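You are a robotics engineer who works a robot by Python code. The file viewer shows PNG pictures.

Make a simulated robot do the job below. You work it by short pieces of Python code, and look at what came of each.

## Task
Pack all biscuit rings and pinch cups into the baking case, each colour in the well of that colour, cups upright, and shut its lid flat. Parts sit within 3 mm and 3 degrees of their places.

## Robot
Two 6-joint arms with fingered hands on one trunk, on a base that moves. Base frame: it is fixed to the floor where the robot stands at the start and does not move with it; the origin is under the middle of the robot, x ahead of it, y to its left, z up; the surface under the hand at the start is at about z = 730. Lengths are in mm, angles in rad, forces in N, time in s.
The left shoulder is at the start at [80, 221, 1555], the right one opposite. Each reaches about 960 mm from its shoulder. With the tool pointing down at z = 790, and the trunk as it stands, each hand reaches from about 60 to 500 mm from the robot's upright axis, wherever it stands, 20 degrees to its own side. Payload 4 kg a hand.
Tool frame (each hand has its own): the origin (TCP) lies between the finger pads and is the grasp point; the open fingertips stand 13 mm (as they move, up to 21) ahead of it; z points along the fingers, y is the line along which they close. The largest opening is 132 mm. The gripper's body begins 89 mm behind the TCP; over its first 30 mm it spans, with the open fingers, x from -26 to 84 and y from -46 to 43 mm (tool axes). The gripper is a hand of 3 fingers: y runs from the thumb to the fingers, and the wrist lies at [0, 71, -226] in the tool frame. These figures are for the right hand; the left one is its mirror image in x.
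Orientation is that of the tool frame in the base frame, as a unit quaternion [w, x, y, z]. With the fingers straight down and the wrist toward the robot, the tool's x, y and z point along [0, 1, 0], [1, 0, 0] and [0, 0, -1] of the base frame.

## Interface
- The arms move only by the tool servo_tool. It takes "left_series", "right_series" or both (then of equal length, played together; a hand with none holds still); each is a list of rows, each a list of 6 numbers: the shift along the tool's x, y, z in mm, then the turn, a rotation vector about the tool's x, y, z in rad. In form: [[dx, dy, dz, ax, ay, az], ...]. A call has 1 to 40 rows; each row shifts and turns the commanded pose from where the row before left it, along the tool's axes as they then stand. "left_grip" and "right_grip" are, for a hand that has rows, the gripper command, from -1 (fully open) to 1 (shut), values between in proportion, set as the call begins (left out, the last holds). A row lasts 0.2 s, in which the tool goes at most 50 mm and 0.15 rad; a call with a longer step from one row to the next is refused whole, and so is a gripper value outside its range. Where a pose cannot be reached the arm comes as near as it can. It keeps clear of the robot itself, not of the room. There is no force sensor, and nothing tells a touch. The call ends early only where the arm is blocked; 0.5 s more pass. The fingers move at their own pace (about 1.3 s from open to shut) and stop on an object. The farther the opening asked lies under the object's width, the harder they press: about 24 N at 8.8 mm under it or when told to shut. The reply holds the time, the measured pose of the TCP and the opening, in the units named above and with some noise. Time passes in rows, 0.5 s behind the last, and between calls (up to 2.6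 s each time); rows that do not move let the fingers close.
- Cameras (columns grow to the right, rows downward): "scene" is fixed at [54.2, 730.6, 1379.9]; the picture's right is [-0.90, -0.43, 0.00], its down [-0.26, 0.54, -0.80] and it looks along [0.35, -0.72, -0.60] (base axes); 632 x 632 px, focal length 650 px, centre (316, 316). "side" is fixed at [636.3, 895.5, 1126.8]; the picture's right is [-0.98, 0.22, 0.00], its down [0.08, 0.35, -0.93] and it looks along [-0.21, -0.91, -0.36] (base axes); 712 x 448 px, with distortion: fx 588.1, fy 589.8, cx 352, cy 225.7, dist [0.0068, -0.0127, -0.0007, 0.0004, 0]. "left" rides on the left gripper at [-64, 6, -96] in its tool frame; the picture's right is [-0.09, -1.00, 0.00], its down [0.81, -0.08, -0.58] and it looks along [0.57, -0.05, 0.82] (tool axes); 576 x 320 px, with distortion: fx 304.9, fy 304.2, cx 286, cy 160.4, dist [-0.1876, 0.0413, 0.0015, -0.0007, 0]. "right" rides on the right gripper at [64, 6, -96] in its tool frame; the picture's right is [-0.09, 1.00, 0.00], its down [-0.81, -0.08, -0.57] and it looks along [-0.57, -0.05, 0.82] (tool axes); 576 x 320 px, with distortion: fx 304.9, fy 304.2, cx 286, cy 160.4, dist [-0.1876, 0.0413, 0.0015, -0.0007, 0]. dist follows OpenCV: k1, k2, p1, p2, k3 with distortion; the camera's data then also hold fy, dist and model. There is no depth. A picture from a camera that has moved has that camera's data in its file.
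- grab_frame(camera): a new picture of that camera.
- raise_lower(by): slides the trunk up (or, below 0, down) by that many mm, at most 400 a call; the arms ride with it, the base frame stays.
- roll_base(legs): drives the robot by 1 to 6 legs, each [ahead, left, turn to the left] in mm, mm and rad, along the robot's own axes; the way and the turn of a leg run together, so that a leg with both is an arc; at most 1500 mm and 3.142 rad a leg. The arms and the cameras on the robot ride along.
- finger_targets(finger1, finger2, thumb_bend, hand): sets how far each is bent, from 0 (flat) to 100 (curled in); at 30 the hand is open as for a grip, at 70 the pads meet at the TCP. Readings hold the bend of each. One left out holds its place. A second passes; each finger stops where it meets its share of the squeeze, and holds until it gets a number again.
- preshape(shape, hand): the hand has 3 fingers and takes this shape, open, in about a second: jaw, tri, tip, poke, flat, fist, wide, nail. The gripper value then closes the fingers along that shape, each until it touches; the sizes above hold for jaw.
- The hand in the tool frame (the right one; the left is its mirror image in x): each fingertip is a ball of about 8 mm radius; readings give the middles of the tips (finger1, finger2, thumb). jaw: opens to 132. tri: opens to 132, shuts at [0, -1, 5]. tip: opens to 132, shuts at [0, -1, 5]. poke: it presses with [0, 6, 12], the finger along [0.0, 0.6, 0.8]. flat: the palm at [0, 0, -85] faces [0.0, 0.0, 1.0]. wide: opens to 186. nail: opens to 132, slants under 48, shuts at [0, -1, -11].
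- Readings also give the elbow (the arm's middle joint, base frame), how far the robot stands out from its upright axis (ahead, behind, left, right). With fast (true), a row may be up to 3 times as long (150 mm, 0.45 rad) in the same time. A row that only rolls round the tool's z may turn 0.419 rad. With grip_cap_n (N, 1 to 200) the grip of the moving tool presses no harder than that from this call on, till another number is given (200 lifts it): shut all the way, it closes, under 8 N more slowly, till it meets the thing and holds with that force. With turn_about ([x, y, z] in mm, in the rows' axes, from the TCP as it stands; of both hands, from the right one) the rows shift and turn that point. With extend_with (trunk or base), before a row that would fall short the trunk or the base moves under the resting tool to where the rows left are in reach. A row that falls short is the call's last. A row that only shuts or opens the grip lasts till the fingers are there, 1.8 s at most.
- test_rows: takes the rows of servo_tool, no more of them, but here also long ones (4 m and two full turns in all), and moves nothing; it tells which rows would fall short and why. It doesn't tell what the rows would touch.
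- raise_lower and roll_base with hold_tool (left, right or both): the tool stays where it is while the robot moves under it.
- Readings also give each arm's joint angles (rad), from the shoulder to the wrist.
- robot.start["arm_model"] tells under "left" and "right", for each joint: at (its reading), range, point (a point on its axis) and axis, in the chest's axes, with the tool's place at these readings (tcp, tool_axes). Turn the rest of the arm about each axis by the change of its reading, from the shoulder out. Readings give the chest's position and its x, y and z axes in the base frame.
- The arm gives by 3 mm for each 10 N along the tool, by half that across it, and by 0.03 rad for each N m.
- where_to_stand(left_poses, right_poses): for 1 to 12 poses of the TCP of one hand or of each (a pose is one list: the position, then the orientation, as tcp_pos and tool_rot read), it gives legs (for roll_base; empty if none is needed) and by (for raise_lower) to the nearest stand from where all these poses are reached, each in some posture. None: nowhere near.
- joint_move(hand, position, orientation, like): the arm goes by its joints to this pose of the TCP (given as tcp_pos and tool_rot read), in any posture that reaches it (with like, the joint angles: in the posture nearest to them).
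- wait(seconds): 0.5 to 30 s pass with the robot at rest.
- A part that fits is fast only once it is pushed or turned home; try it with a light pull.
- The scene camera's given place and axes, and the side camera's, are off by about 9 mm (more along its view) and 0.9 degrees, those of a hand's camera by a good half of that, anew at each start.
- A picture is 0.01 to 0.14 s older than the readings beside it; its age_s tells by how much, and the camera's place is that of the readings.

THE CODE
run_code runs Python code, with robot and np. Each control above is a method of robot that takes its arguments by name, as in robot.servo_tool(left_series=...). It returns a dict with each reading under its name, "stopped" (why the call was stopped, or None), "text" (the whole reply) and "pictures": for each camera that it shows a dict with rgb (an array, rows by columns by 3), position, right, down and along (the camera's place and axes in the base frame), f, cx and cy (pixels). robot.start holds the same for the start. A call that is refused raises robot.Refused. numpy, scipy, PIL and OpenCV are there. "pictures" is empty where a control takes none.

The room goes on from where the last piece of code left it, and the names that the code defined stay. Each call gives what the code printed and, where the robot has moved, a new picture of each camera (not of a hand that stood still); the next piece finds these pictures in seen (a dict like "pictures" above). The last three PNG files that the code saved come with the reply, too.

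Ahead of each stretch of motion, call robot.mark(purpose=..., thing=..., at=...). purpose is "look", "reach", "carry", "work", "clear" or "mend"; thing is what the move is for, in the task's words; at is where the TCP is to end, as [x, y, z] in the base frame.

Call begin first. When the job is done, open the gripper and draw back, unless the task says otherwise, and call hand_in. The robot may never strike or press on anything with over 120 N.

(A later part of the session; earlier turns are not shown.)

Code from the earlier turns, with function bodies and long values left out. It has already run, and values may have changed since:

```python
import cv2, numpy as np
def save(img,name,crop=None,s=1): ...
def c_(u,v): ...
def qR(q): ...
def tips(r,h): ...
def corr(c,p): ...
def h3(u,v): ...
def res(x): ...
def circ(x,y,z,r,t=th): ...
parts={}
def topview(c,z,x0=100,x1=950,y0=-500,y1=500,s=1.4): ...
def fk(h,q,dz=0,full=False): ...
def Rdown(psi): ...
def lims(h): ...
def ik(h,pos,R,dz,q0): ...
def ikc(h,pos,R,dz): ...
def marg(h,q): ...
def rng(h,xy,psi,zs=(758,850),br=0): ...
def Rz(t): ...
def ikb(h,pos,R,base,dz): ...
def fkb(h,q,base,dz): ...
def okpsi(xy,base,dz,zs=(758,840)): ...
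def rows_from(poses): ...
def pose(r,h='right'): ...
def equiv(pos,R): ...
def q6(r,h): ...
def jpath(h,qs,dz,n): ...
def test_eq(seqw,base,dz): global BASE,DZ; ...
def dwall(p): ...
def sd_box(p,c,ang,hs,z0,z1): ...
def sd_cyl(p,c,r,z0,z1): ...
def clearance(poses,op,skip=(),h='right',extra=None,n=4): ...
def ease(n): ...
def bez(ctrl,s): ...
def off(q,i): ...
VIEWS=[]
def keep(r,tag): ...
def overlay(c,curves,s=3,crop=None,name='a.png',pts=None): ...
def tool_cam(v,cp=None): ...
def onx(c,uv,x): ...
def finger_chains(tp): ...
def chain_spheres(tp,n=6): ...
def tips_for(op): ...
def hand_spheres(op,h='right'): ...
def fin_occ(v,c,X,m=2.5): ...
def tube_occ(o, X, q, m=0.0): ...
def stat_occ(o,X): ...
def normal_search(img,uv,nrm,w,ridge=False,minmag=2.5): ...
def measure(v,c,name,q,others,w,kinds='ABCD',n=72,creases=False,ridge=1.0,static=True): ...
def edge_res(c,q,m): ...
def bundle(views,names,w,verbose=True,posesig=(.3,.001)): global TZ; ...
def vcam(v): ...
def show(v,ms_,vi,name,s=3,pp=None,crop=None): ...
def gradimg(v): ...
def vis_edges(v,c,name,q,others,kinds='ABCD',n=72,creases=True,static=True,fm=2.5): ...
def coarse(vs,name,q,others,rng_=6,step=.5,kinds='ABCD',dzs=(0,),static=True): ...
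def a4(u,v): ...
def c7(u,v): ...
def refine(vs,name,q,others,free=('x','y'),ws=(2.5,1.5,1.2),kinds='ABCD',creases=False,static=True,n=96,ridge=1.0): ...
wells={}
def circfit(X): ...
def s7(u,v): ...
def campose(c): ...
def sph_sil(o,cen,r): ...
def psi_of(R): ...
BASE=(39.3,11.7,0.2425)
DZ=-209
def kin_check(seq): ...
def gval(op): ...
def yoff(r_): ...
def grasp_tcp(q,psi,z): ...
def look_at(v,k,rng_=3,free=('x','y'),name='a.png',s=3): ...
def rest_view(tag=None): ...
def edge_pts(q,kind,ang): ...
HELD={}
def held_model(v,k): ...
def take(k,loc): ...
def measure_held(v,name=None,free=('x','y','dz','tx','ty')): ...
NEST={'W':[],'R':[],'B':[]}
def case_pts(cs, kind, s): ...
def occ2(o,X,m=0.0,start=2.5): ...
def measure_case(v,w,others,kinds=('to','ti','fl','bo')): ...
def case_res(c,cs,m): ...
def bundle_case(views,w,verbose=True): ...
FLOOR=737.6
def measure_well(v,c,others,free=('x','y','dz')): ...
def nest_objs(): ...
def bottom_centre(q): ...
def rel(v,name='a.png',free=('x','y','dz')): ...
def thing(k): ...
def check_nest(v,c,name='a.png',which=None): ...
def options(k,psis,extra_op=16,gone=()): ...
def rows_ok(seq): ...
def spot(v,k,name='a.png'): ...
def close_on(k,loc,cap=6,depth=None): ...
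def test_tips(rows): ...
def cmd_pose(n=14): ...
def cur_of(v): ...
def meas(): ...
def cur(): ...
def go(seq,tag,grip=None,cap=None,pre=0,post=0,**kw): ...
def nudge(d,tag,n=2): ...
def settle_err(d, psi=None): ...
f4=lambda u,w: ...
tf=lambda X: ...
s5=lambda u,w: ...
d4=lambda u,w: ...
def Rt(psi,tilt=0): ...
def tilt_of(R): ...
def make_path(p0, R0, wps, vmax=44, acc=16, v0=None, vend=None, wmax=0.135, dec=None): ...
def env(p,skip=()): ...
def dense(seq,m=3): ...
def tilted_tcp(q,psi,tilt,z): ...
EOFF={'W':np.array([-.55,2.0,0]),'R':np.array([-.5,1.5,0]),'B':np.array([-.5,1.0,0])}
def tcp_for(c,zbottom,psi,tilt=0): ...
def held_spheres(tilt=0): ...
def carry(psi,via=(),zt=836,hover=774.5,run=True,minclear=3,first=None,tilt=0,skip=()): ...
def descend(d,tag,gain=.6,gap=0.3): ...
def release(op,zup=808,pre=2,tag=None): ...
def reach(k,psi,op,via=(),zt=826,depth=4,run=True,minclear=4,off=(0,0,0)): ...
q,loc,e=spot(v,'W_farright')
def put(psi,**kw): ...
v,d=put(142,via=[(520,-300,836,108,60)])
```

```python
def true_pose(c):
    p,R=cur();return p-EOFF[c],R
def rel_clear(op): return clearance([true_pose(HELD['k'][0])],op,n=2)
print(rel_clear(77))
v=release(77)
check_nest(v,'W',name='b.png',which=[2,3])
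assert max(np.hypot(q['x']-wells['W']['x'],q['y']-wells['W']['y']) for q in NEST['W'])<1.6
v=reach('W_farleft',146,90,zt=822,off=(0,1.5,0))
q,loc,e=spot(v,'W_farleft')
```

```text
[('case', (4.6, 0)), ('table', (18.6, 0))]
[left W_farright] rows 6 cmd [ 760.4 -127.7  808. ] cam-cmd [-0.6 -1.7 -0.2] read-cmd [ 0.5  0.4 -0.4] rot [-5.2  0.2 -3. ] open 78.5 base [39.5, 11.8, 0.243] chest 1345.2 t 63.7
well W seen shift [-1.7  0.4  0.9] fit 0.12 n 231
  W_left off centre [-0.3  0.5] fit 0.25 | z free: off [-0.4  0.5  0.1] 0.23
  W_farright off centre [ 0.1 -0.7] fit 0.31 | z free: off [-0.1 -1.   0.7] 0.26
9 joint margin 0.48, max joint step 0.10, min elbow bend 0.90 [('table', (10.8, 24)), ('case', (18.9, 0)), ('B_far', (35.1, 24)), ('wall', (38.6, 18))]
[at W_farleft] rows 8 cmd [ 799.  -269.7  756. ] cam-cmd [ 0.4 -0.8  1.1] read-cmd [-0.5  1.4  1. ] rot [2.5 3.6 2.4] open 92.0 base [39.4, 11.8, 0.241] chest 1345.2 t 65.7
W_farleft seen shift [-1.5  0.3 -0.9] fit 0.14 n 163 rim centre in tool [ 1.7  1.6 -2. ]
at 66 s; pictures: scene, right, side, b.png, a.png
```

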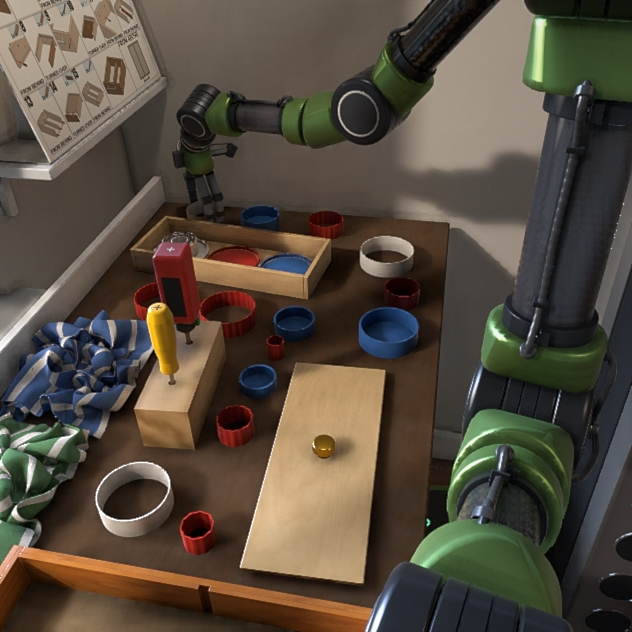

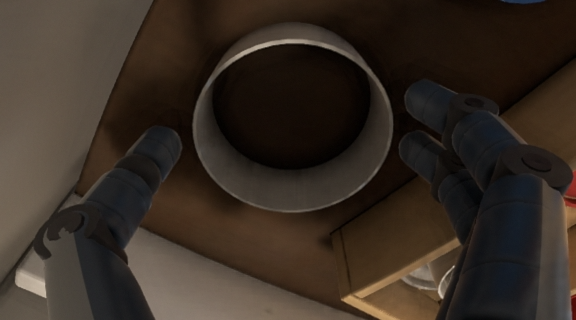

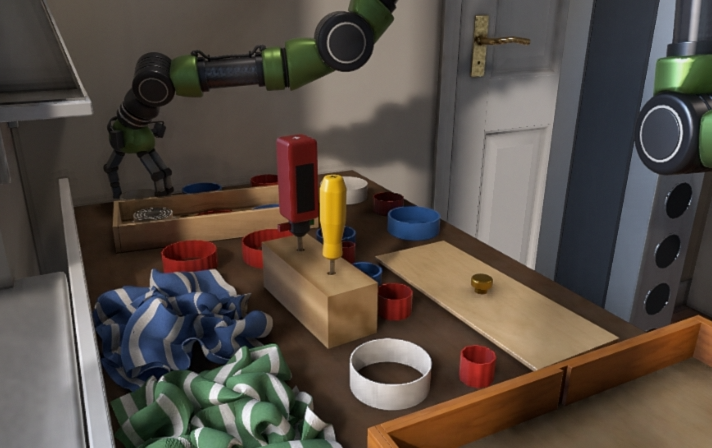

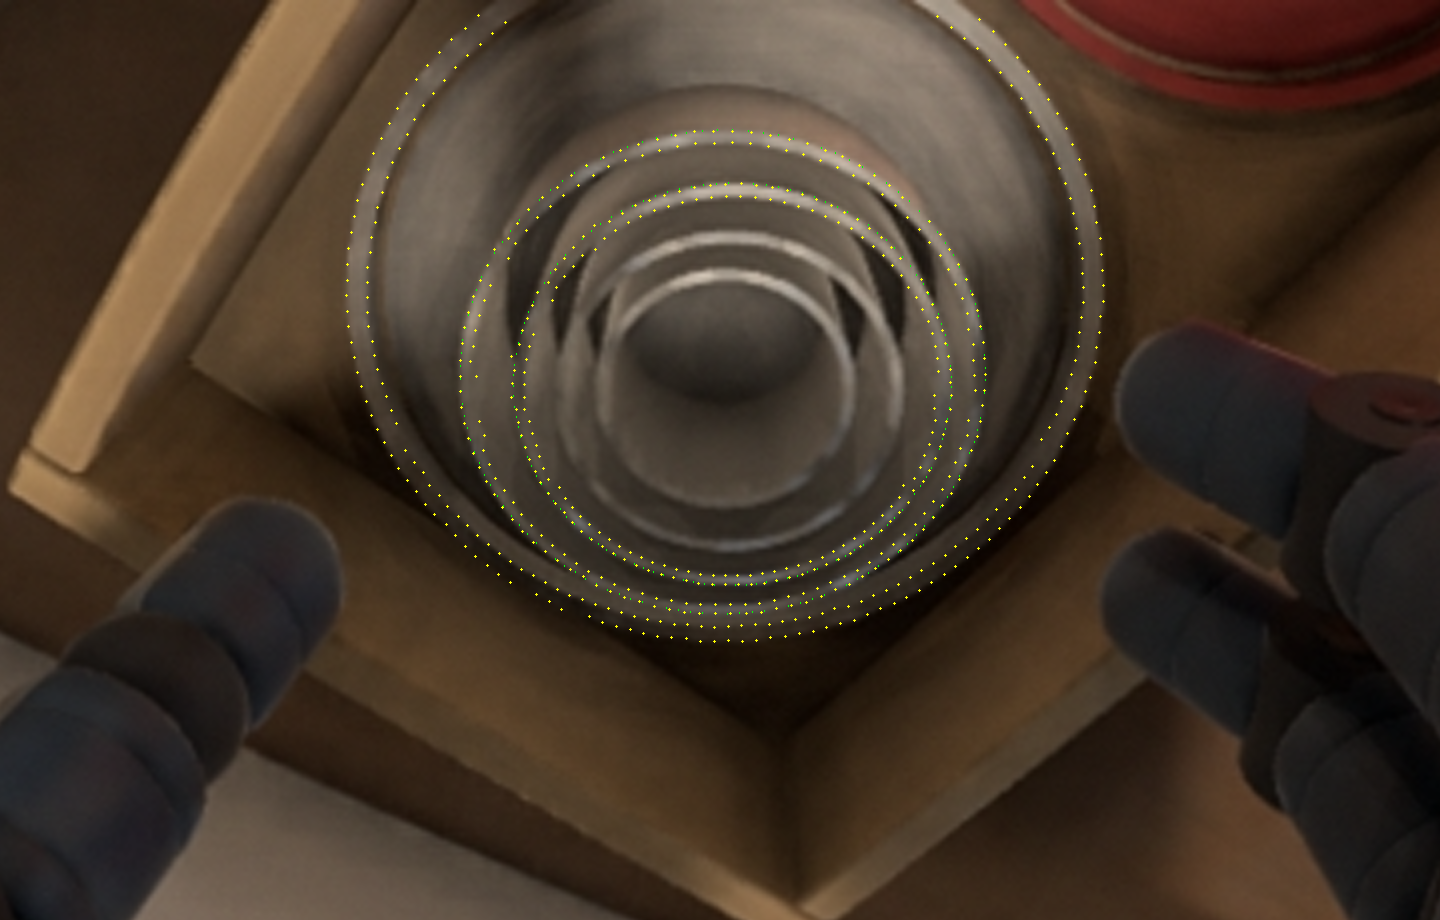

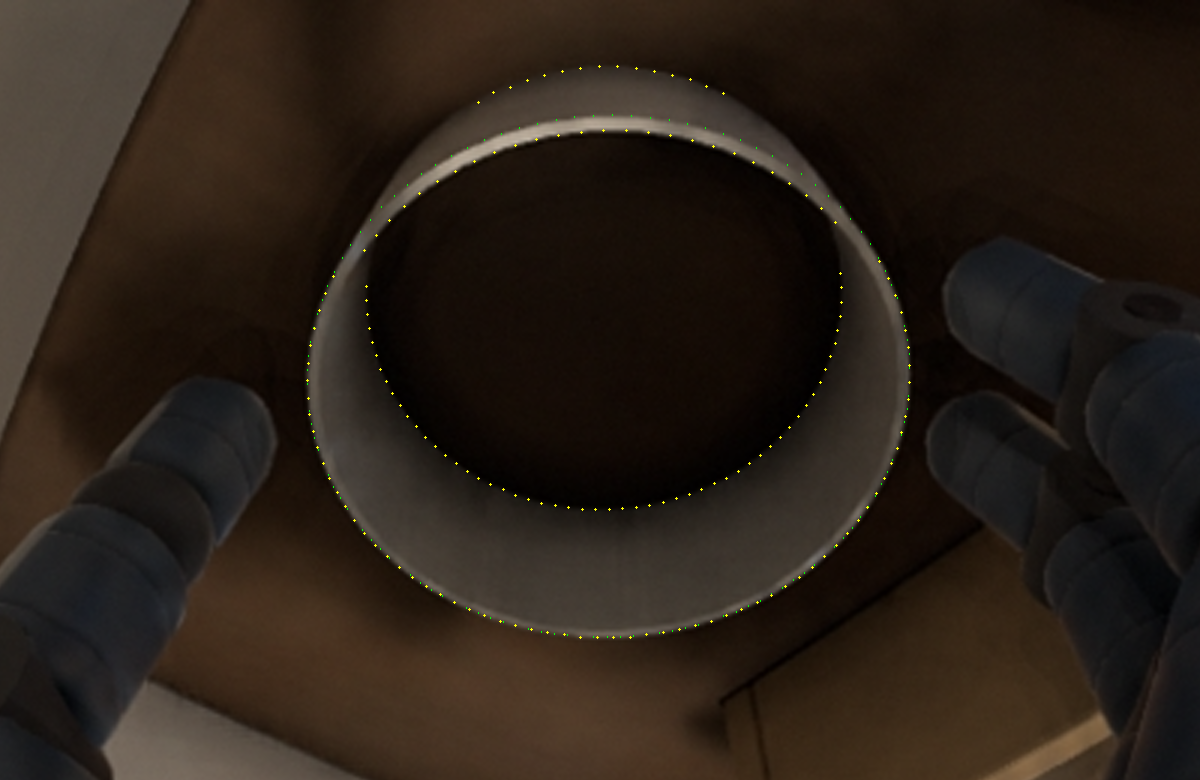

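```python
ct=tool_cam(v);print(v['r']['right_fingertips'],onx(ct,(474.7,101.7),21),onx(ct,(527,158),23),onx(ct,(67,222),11))
save(v['cam']['rgb'],'a.png',(0,60,576,320),3)
def fit_clear(c,r_,psi,depth,op,tilt=0,dz=0):
    w=wells[c];R=Rt(psi,tilt);p=np.array([w['x'],w['y'],FLOOR+30-depth+dz])-R@[0,0.8,0]
    hs=hand_spheres(op);pts=p+hs[:,:3]@R.T;e=env(pts,skip=list(parts))['case']-hs[:,3];f=hs[:,1]>0
    nb=[(sd_cyl(pts,np.array([wells[k]['x'],wells[k]['y']]),{'W':49.1,'R':46.3,'B':46.8}[k],730,767.6)-hs[:,3]).min() for k in wells if k!=c]
    return round(e[f].min(),1),round(e[~f].min(),1),round(min(nb),1)
for r_ in(38.1,43.6,49.1):
    for depth in(4,1):
        print(r_,depth,[(psi,fit_clear('W',r_,psi,depth,2*r_+5)[:2]) for psi in(142,145,148,151,154)])
```

```text
[[12.2, 53.1, 5.5], [-12.1, 54.1, 5.0], [0.0, -55.2, 3.5]] [ 21.   60.7 -15.1] [ 23.   55.6 -49.4] [ 11.  -64.4 -47.9]
38.1 4 [(142, (np.float64(3.4), np.float64(9.7))), (145, (np.float64(5.0), np.float64(7.8))), (148, (np.float64(6.8), np.float64(6.1))), (151, (np.float64(8.6), np.float64(4.5))), (154, (np.float64(10.6), np.float64(3.0)))]
38.1 1 [(142, (np.float64(4.0), np.float64(10.3))), (145, (np.float64(5.6), np.float64(8.4))), (148, (np.float64(7.3), np.float64(6.6))), (151, (np.float64(9.1), np.float64(5.0))), (154, (np.float64(11.0), np.float64(3.4)))]
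43.6 4 [(142, (np.float64(1.1), np.float64(7.4))), (145, (np.float64(2.8), np.float64(5.4))), (148, (np.float64(4.7), np.float64(3.5))), (151, (np.float64(6.7), np.float64(1.7))), (154, (np.float64(8.8), np.float64(0.0)))]
43.6 1 [(142, (np.float64(1.9), np.float64(7.4))), (145, (np.float64(3.5), np.float64(5.4))), (148, (np.float64(5.3), np.float64(3.5))), (151, (np.float64(7.2), np.float64(1.7))), (154, (np.float64(9.3), np.float64(0.0)))]
49.1 4 [(142, (np.float64(-1.2), np.float64(4.6))), (145, (np.float64(0.7), np.float64(2.4))), (148, (np.float64(2.7), np.float64(0.3))), (151, (np.float64(4.8), np.float64(-1.6))), (154, (np.float64(7.1), np.float64(-3.4)))]
49.1 1 [(142, (np.float64(-0.2), np.float64(4.6))), (145, (np.float64(1.5), np.float64(2.4))), (148, (np.float64(3.3), np.float64(0.3))), (151, (np.float64(5.4), np.float64(-1.6))), (154, (np.float64(7.6), np.float64(-3.4)))]
at 66 s; pictures: a.png
```

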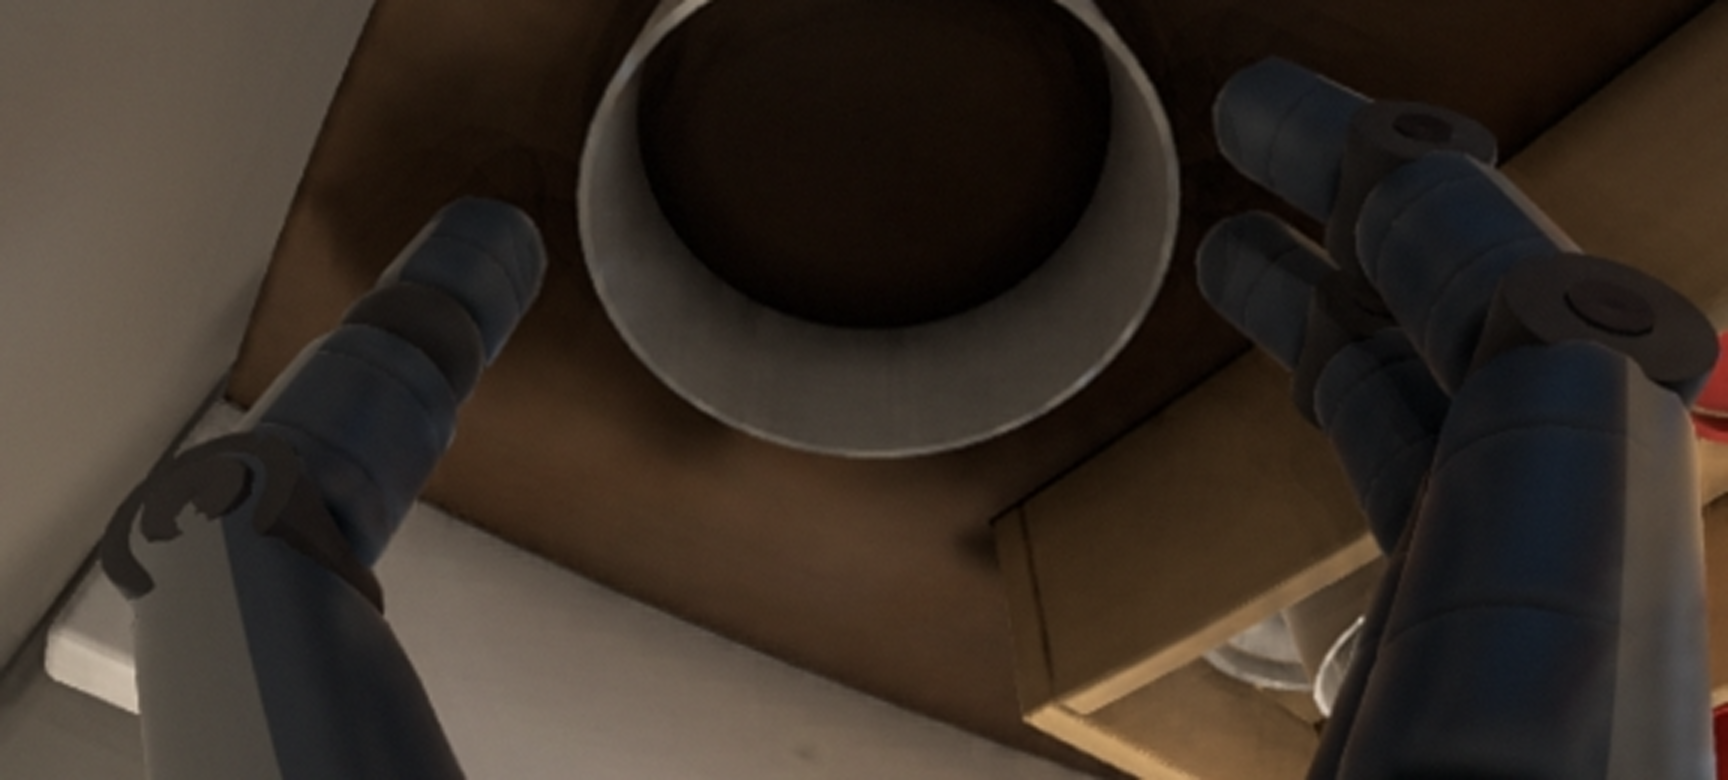

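```python
def finger_chains(tp):
    ch=[]
    for i,t in enumerate(np.array(tp,float)):
        yt=abs(t[1]);x=t[0]
        if i<2: ch.append((np.array([t,[x,np.interp(yt,[8,21,34,53,74],[25,36.3,46.7,60.5,70.3]),t[2]-20],[x,np.interp(yt,[8,34,53,74],[42,51.3,55.6,57.2]),-48],[x,27,-92]]),[8.,9.5,12,12]))
        else:
            pip=np.array([x,-np.interp(yt,[9,21.6,35,55,75],[39,47,54.7,64,58]),-46.5]);ch.append((np.array([t,t+(pip-t)*.42,pip,[x,-28,-92]]),[8.6,9.7,12.5,12.5]))
    return ch
EOFF['W']=np.array([-.7,2.4,-.1])
v=close_on('W_farleft',loc,depth=2.5)
v,d=put(146.5,zt=832)
print(rel_clear(84))
```

```text
[grip W_farleft] rows 4 cmd [ 797.2 -270.4  755.5] cam-cmd [-0.4 -0.2  0.2] read-cmd [0.5 1.6 1.6] rot [1.4 2.6 2.4] open 71.5 base [39.5, 11.8, 0.241] chest 1345.2 t 67.0
held W_farleft rim [ 796.1 -270.2  758.6] tilt deg [ 0.1 -0.3] in tool [-0.   0.9 -2.9] fit 0.12 n 143
 tips [[11.9, 43.6, 4.5], [-12.1, 43.3, 5.0], [-0.2, -44.3, 3.8]]
11 joint margin 0.46, max joint step 0.12, min elbow bend 0.91 [('case', (18.9, 24)), ('table', (30.0, 0)), ('shelf', (36.5, 6)), ('wall', (38.2, 0))]
[hover W_farleft] rows 10 cmd [ 760.3 -127.2  801.6] cam-cmd [-0.4 -0.8  1.1] read-cmd [-0.9 -0.7  1.6] rot [-1.6  0.8  1.4] open 71.0 base [39.5, 11.8, 0.243] chest 1345.2 t 69.5
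held W_farleft rim [ 759.1 -127.4  805.4] tilt deg [ 0.1 -0.4] in tool [-0.   1.  -2.7] fit 0.14 n 142
well W seen shift [-0.1  2.2 -0.4] fit 0.11 n 172
to go [  0.8   0.5 -38.1]
  needed offset of the command [ 0.   2.9 -1.6]
[down W_farleft] rows 6 cmd [ 760.7 -126.9  763.7] cam-cmd [-1.4 -0.9  0.8] read-cmd [-0.  -1.   0.6] rot [0.1 0.  2. ] open 71.0 base [39.5, 11.8, 0.241] chest 1345.2 t 70.9
held W_farleft rim [ 758.6 -127.3  767.2] tilt deg [ 0.4 -0.4] in tool [-0.1  0.9 -2.7] fit 0.13 n 113
well W seen shift [-1.3  1.8 -0.2] fit 0.14 n 92
to go [ 0.1 -0.2  0.2]
  needed offset of the command [-0.2  2.6 -1. ]
[('case', (4.4, 0)), ('table', (18.6, 0))]
at 71 s; pictures: scene, right, side, b.png, a.png
```

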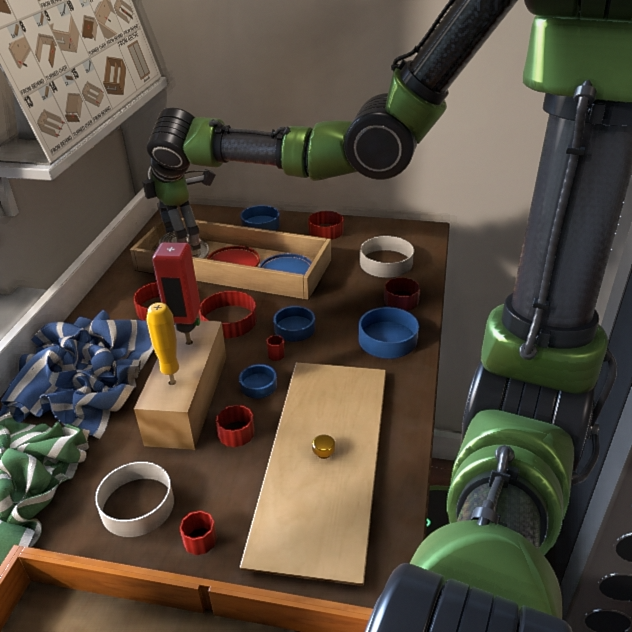

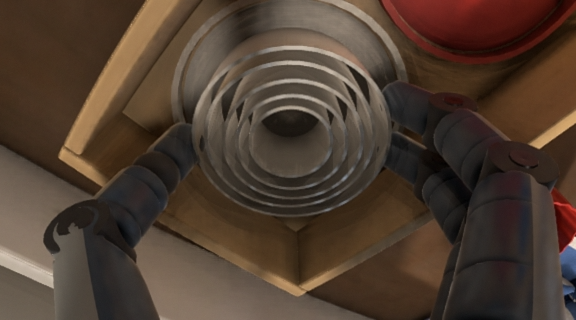

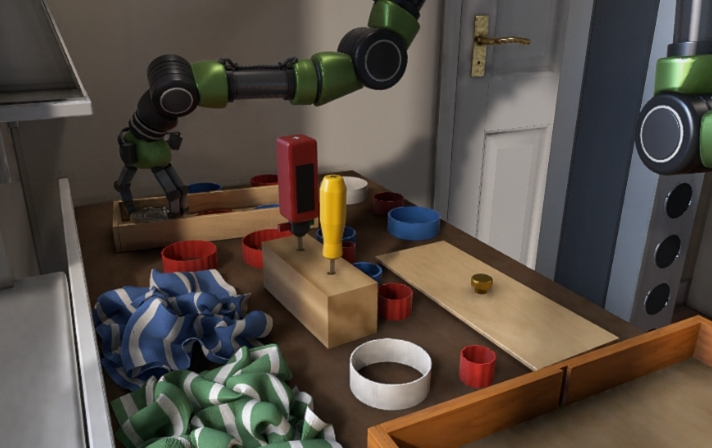

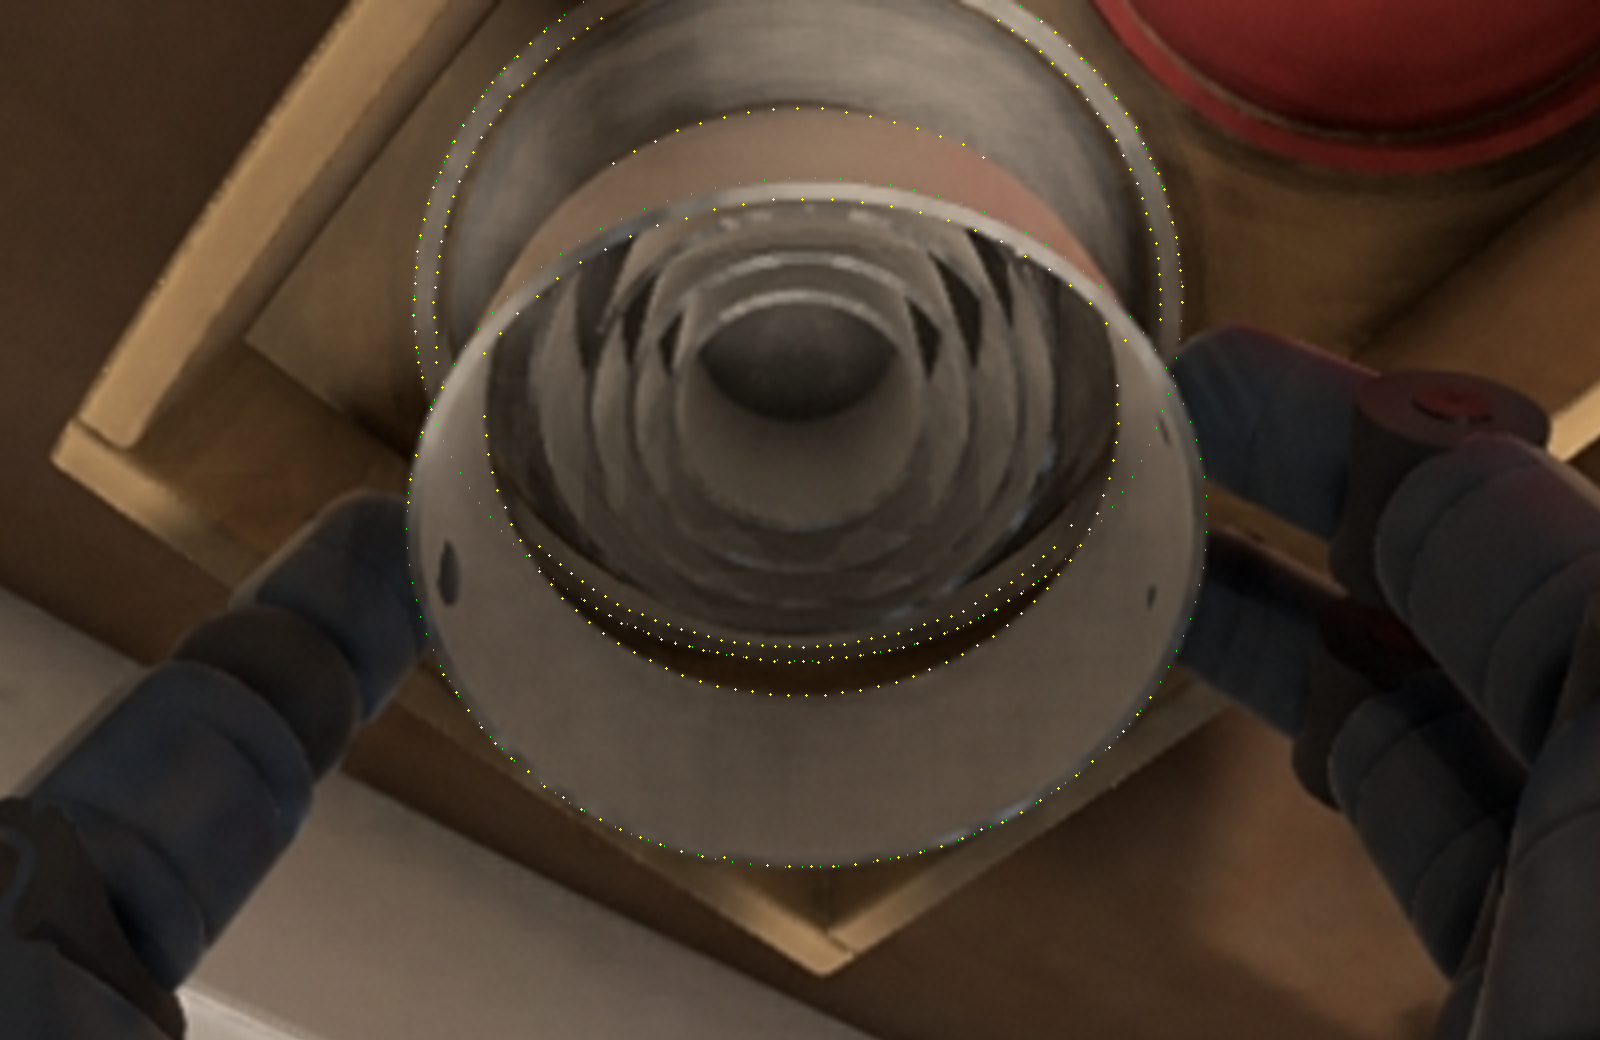

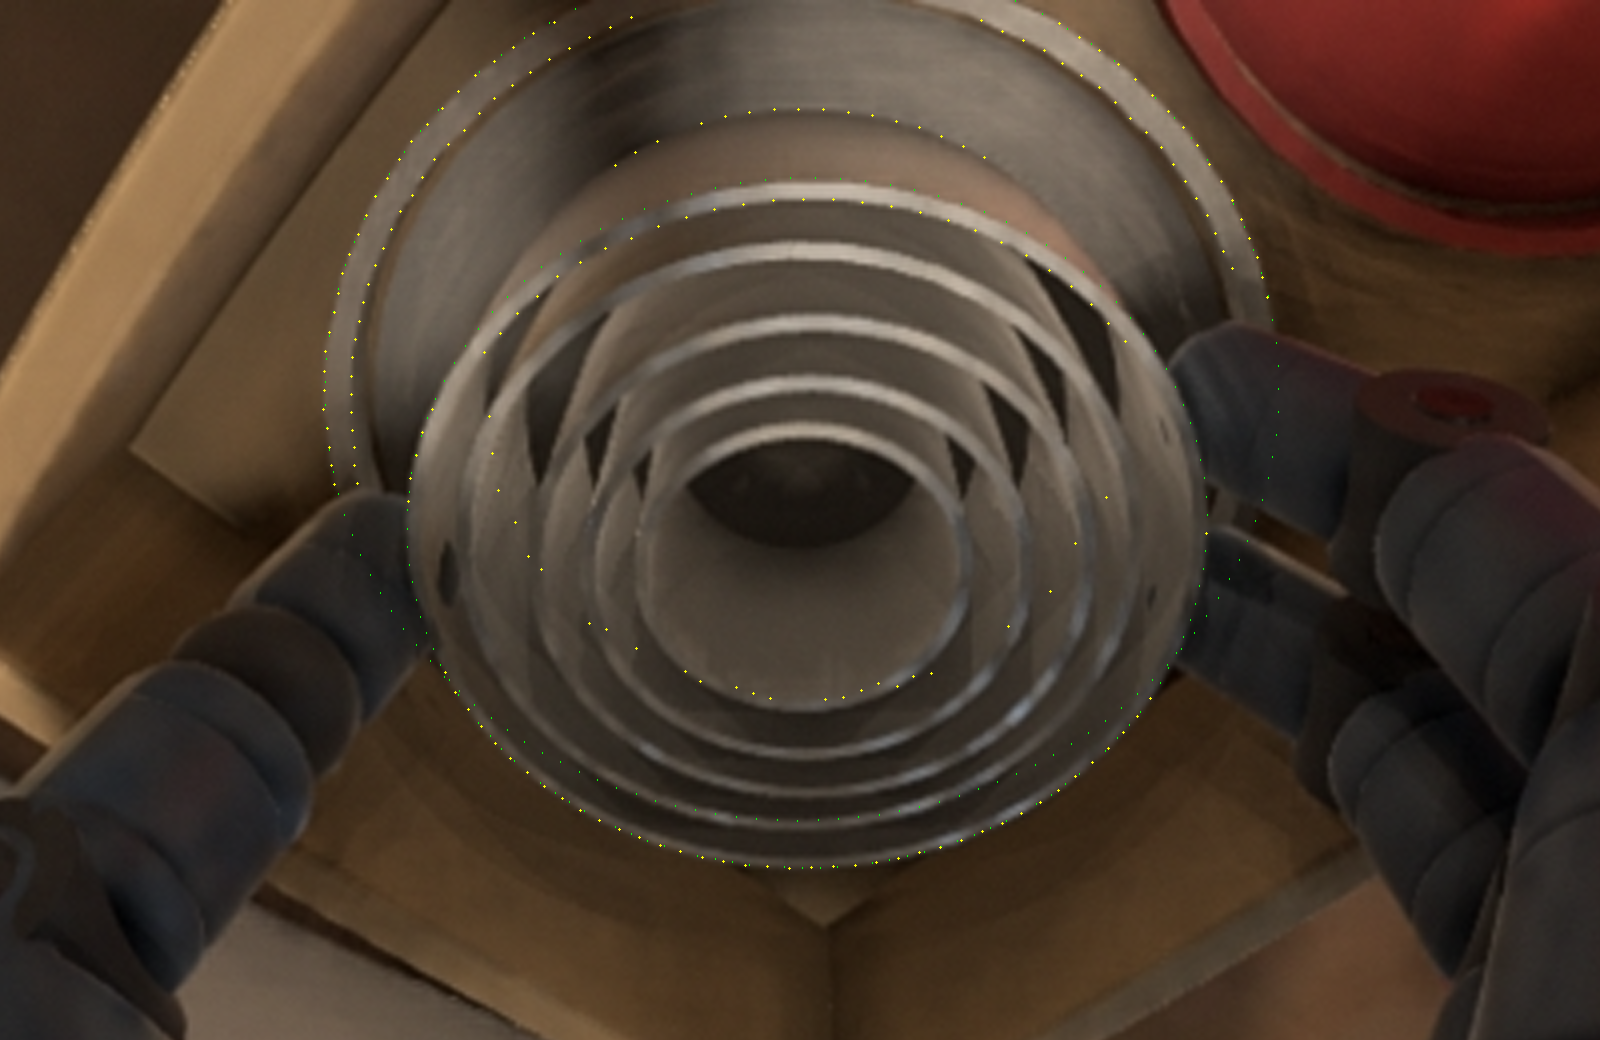

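```python
v=release(82)
check_nest(v,'W',name='b.png',which=[3,4])
def arm_clear(seq):
    pts=[];rad=[];idx=[]
    for i,(p,R) in enumerate(seq):
        s=ikb('right',p,R,BASE,DZ)
        if s is None: return 'unreachable'
        J=fkb('right',s[0],BASE,DZ)[2];el,wr=J[2],J[4]
        for t,r_ in((0,72),(.25,62),(.5,42),(.7,42),(.85,52),(1,55)): pts.append(el+(wr-el)*t);rad.append(r_);idx.append(i)
    pts=np.array(pts);rad=np.array(rad);e=env(pts,skip=list(parts));e['leftelbow']=np.linalg.norm(pts-[63,283,968],axis=1)-85
    return sorted([(k,round(float((x-rad).min())),idx[(x-rad).argmin()]) for k,x in e.items()],key=lambda t:t[1])[:3]
options('W_big',(175,190,205,220))
for psi in(190,205):
    seq=reach('W_big',psi,102,via=[(420,20,826,178,120),(385,290,826,psi,70)],run=False);print(arm_clear(seq))
```

```text
[left W_farleft] rows 6 cmd [ 760.7 -126.9  808. ] cam-cmd [-0.1 -1.9 -0.1] read-cmd [ 0.9 -0.8  0.1] rot [-2.2 -1.4  2.9] open 83.6 base [39.5, 11.8, 0.243] chest 1345.2 t 73.2
well W seen shift [-0.2  0.7 -0.7] fit 0.12 n 152
  W_farright off centre [-0.1 -0.7] fit 0.31 | z free: off [-0.2 -1.   0.6] 0.26
  W_farleft off centre [-0.2  0. ] fit 0.2 | z free: off [-0.3 -0.   0.1] 0.18
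W_big 175 joint margin 0.43, max joint step 0.17, min elbow bend 0.47 [('R_small', (10.0, 0)), ('table', (10.8, 0)), ('cloth', (24.5, 0)), ('block', (50.5, 0))]
W_big 190 joint margin 0.65, max joint step 0.11, min elbow bend 0.69 [('R_small', (7.5, 0)), ('table', (10.8, 0)), ('cloth', (39.1, 0)), ('yellow', (45.7, 0))]
W_big 205 joint margin 0.65, max joint step 0.09, min elbow bend 0.81 [('table', (10.8, 0)), ('R_small', (15.7, 0)), ('yellow', (44.8, 0)), ('block', (46.3, 0))]
W_big 220 joint margin 0.34, max joint step 0.09, min elbow bend 0.89 [('table', (10.8, 0)), ('R_small', (30.0, 0)), ('block', (47.4, 0)), ('yellow', (51.7, 0))]
23 joint margin 0.48, max joint step 0.22, min elbow bend 0.69 [('R_small', (7.8, 66)), ('table', (10.8, 66)), ('block', (11.3, 45)), ('case', (17.4, 3))]
[('shelf', 77, 0), ('yellow', 98, 22), ('redtool', 123, 7)]
23 joint margin 0.49, max joint step 0.20, min elbow bend 0.81 [('table', (10.8, 66)), ('block', (11.3, 44)), ('R_small', (15.9, 66)), ('case', (17.4, 3))]
[('shelf', 77, 0), ('yellow', 85, 22), ('redtool', 124, 7)]
at 73 s; pictures: scene, right, side, b.png
```

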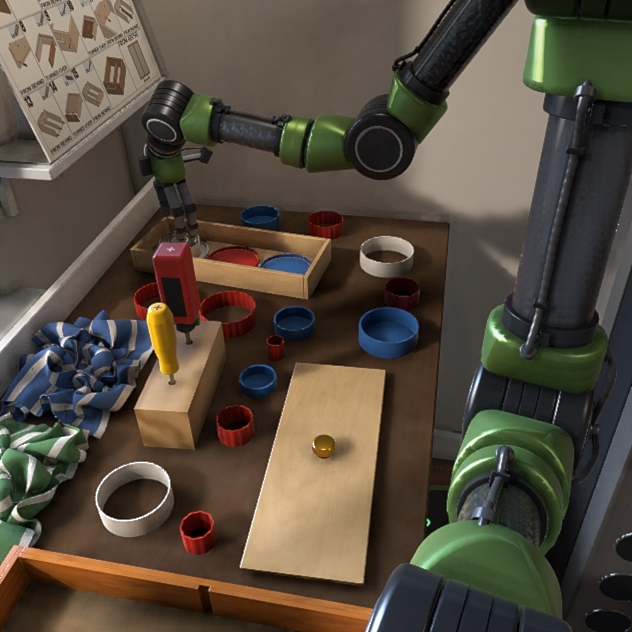

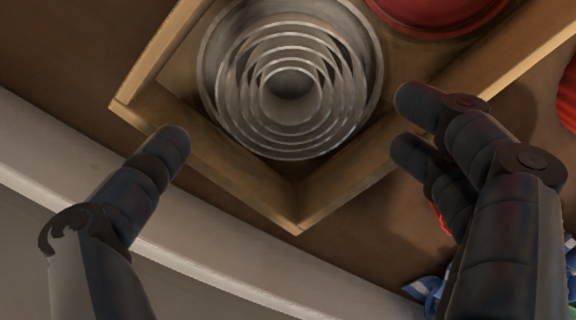

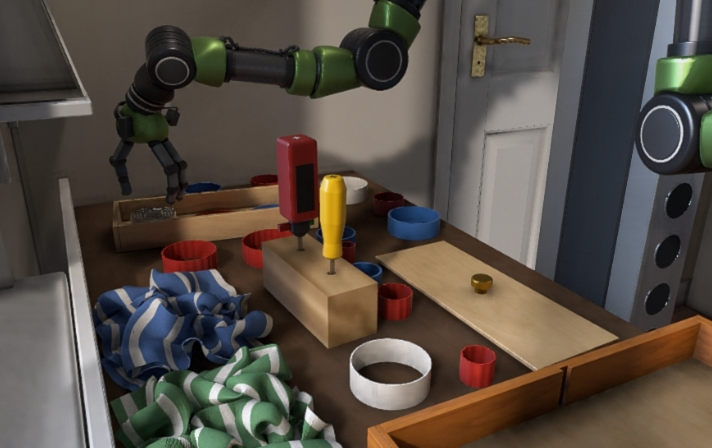

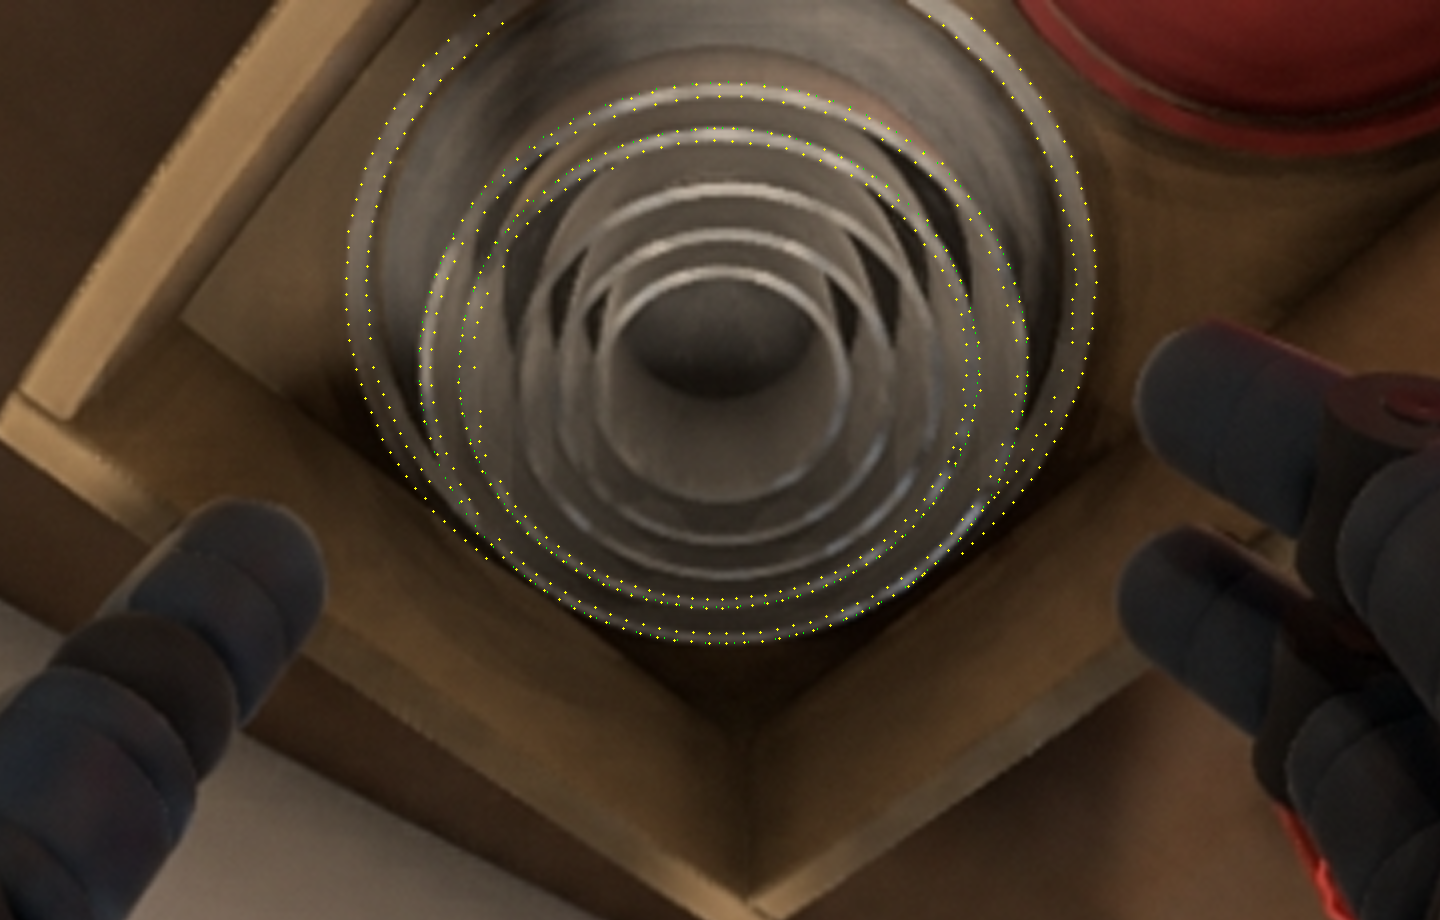

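```python
via=[(415,20,838,178,120),(372,300,842,208,70)]
seq=reach('W_big',208,102,via=via,zt=832,depth=2,run=False);print(arm_clear(seq),clearance(dense(seq),102,skip=['W_big'],n=8))
v=reach('W_big',208,102,via=via,zt=832,depth=2)
q,loc,e=spot(v,'W_big')
```

```text
23 joint margin 0.46, max joint step 0.20, min elbow bend 0.84 [('table', (12.8, 66)), ('case', (17.7, 2)), ('R_small', (18.8, 66)), ('block', (29.2, 43))]
[('shelf', 77, 0), ('yellow', 83, 22), ('redtool', 129, 7)] [('table', (12.8, 66)), ('case', (17.7, 2)), ('R_small', (18.8, 66)), ('block', (29.2, 43)), ('yellow', (34.7, 41)), ('redtool', (39.2, 35)), ('R_big', (44.7, 13)), ('shelf', (47.5, 0))]
23 joint margin 0.46, max joint step 0.20, min elbow bend 0.84 [('table', (12.8, 66)), ('case', (17.7, 2)), ('R_small', (18.8, 66)), ('block', (29.2, 43))]
[at W_big] rows 22 cmd [473.4 379.1 758. ] cam-cmd [-2.5 -1.2 -1.2] read-cmd [-1.1  0.3 -1.1] rot [-5.3  0.3 -3.1] open 105.2 base [39.5, 11.8, 0.241] chest 1344.1 t 78.0
W_big seen shift [-2.3 -1.7  0.6] fit 0.16 n 161 rim centre in tool [ 0.9  0.1 -3.8]
at 78 s; pictures: scene, right, side, a.png
```

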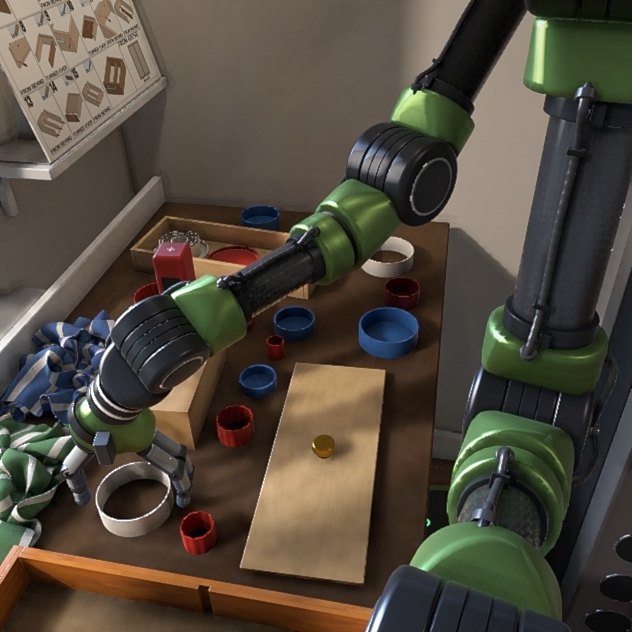

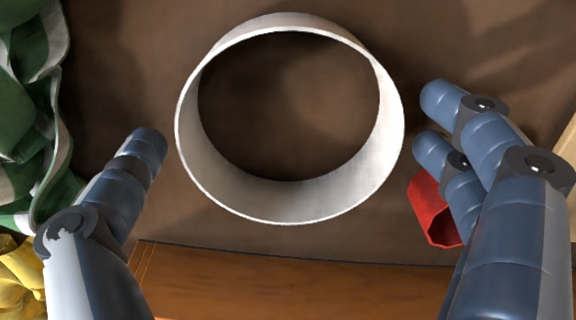

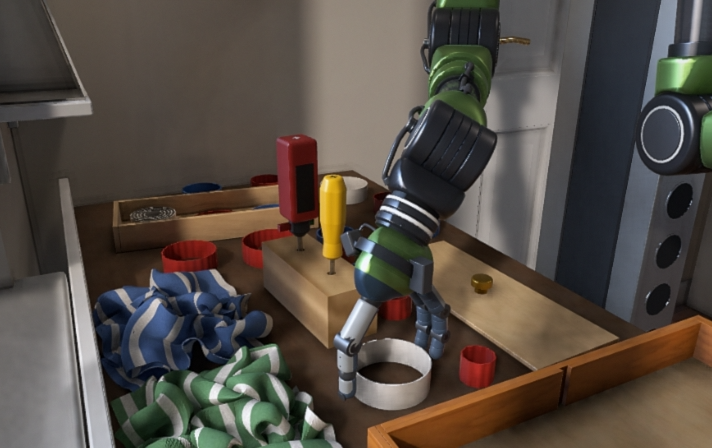

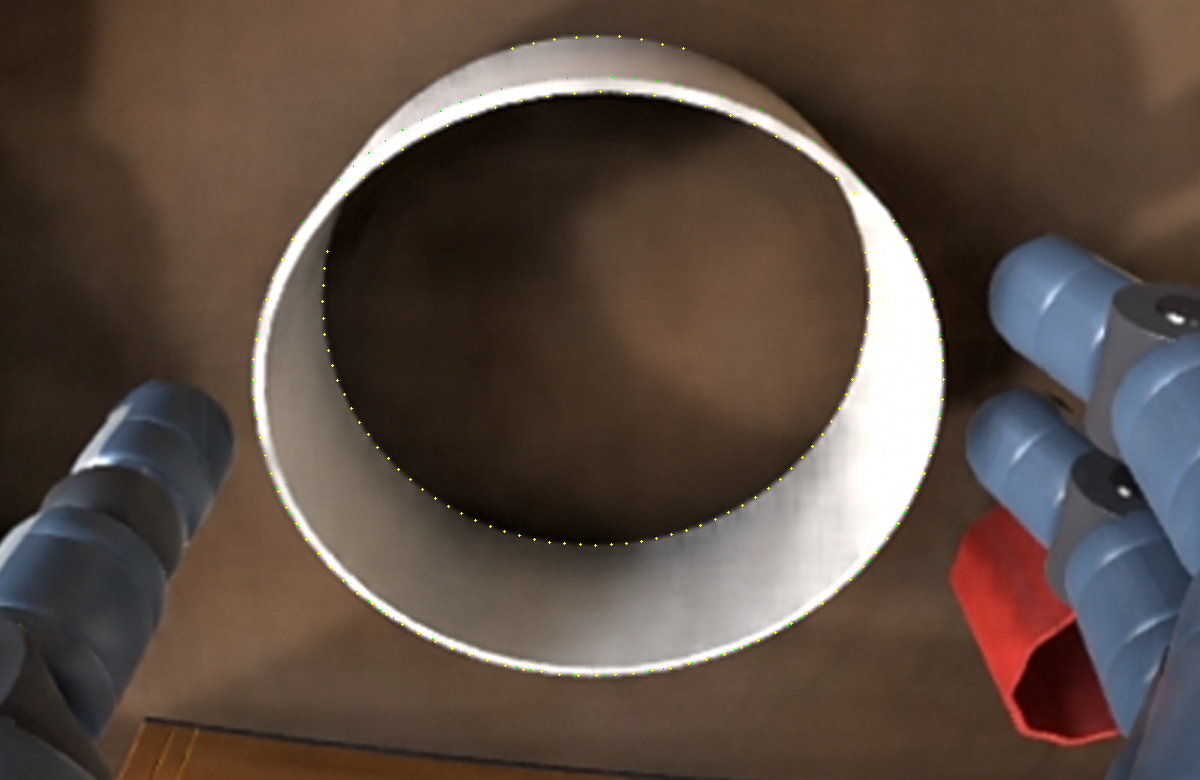

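```python
EOFF['W']=np.array([-.5,2.5,-.4])
v=close_on('W_big',loc,depth=2.5)
via=[(372,300,848,208,70),(415,20,842,178,120)]
seq=carry(146.5,via=via,run=False,zt=838);print(arm_clear(seq))
v,d=put(146.5,via=via,zt=838,minclear=10)
print(rel_clear(92))
```

```text
[grip W_big] rows 4 cmd [474.2 378.6 759.2] cam-cmd [-1.1 -0.6 -1.2] read-cmd [-1.3  0.3 -2.6] rot [-4.8 -0.1 -2.9] open 85.2 base [39.5, 11.8, 0.241] chest 1344.1 t 79.3
held W_big rim [473.8 377.6 760.7] tilt deg [ 0.3 -0. ] in tool [ 0.7 -0.5 -2.7] fit 0.1 n 144
 tips [[11.7, 48.4, 4.4], [-11.6, 49.0, 4.9], [0.3, -53.3, 3.7]]
25 joint margin 0.44, max joint step 0.21, min elbow bend 0.85 [('case', (13.4, 66)), ('block', (30.1, 11)), ('R_small', (34.6, 0)), ('yellow', (34.7, 17))]
[('shelf', 76, 24), ('yellow', 83, 0), ('redtool', 131, 0)]
25 joint margin 0.44, max joint step 0.21, min elbow bend 0.85 [('case', (13.4, 66)), ('block', (30.1, 11)), ('R_small', (34.6, 0)), ('yellow', (34.7, 17))]
[hover W_big] rows 24 cmd [ 759.7 -125.7  801.5] cam-cmd [-1.1 -0.9  1.3] read-cmd [-1.4  0.8  1.4] rot [-1.2  5.3  0.7] open 81.1 base [39.5, 11.8, 0.243] chest 1344.7 t 84.6
held W_big rim [ 758.2 -126.8  805.5] tilt deg [ 0.6 -0.6] in tool [ 0.3  0.3 -2.8] fit 0.17 n 139
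well W seen shift [-0.6  0.2 -0.2] fit 0.12 n 111
to go [  1.1  -2.4 -38. ]
  needed offset of the command [ 0.1  0.8 -1.5]
[down W_big] rows 6 cmd [ 760.4 -127.2  763.8] cam-cmd [-0.8 -0.7  1.2] read-cmd [-2.1  0.2  1.3] rot [-0.5  4.  -0.6] open 80.9 base [39.5, 11.8, 0.241] chest 1344.8 t 86.3
held W_big rim [ 759.5 -128.   767.9] tilt deg [ 0.4 -0.4] in tool [ 0.2 -0.  -2.9] fit 0.13 n 112
well W seen shift [ 0.3  1.2 -0. ] fit 0.1 n 92
to go [ 0.8 -0.1 -0.2]
  needed offset of the command [ 0.9  1.7 -1.3]
[('case', (2.9, 0)), ('table', (19.0, 0))]
at 86 s; pictures: scene, right, side, b.png, a.png
```

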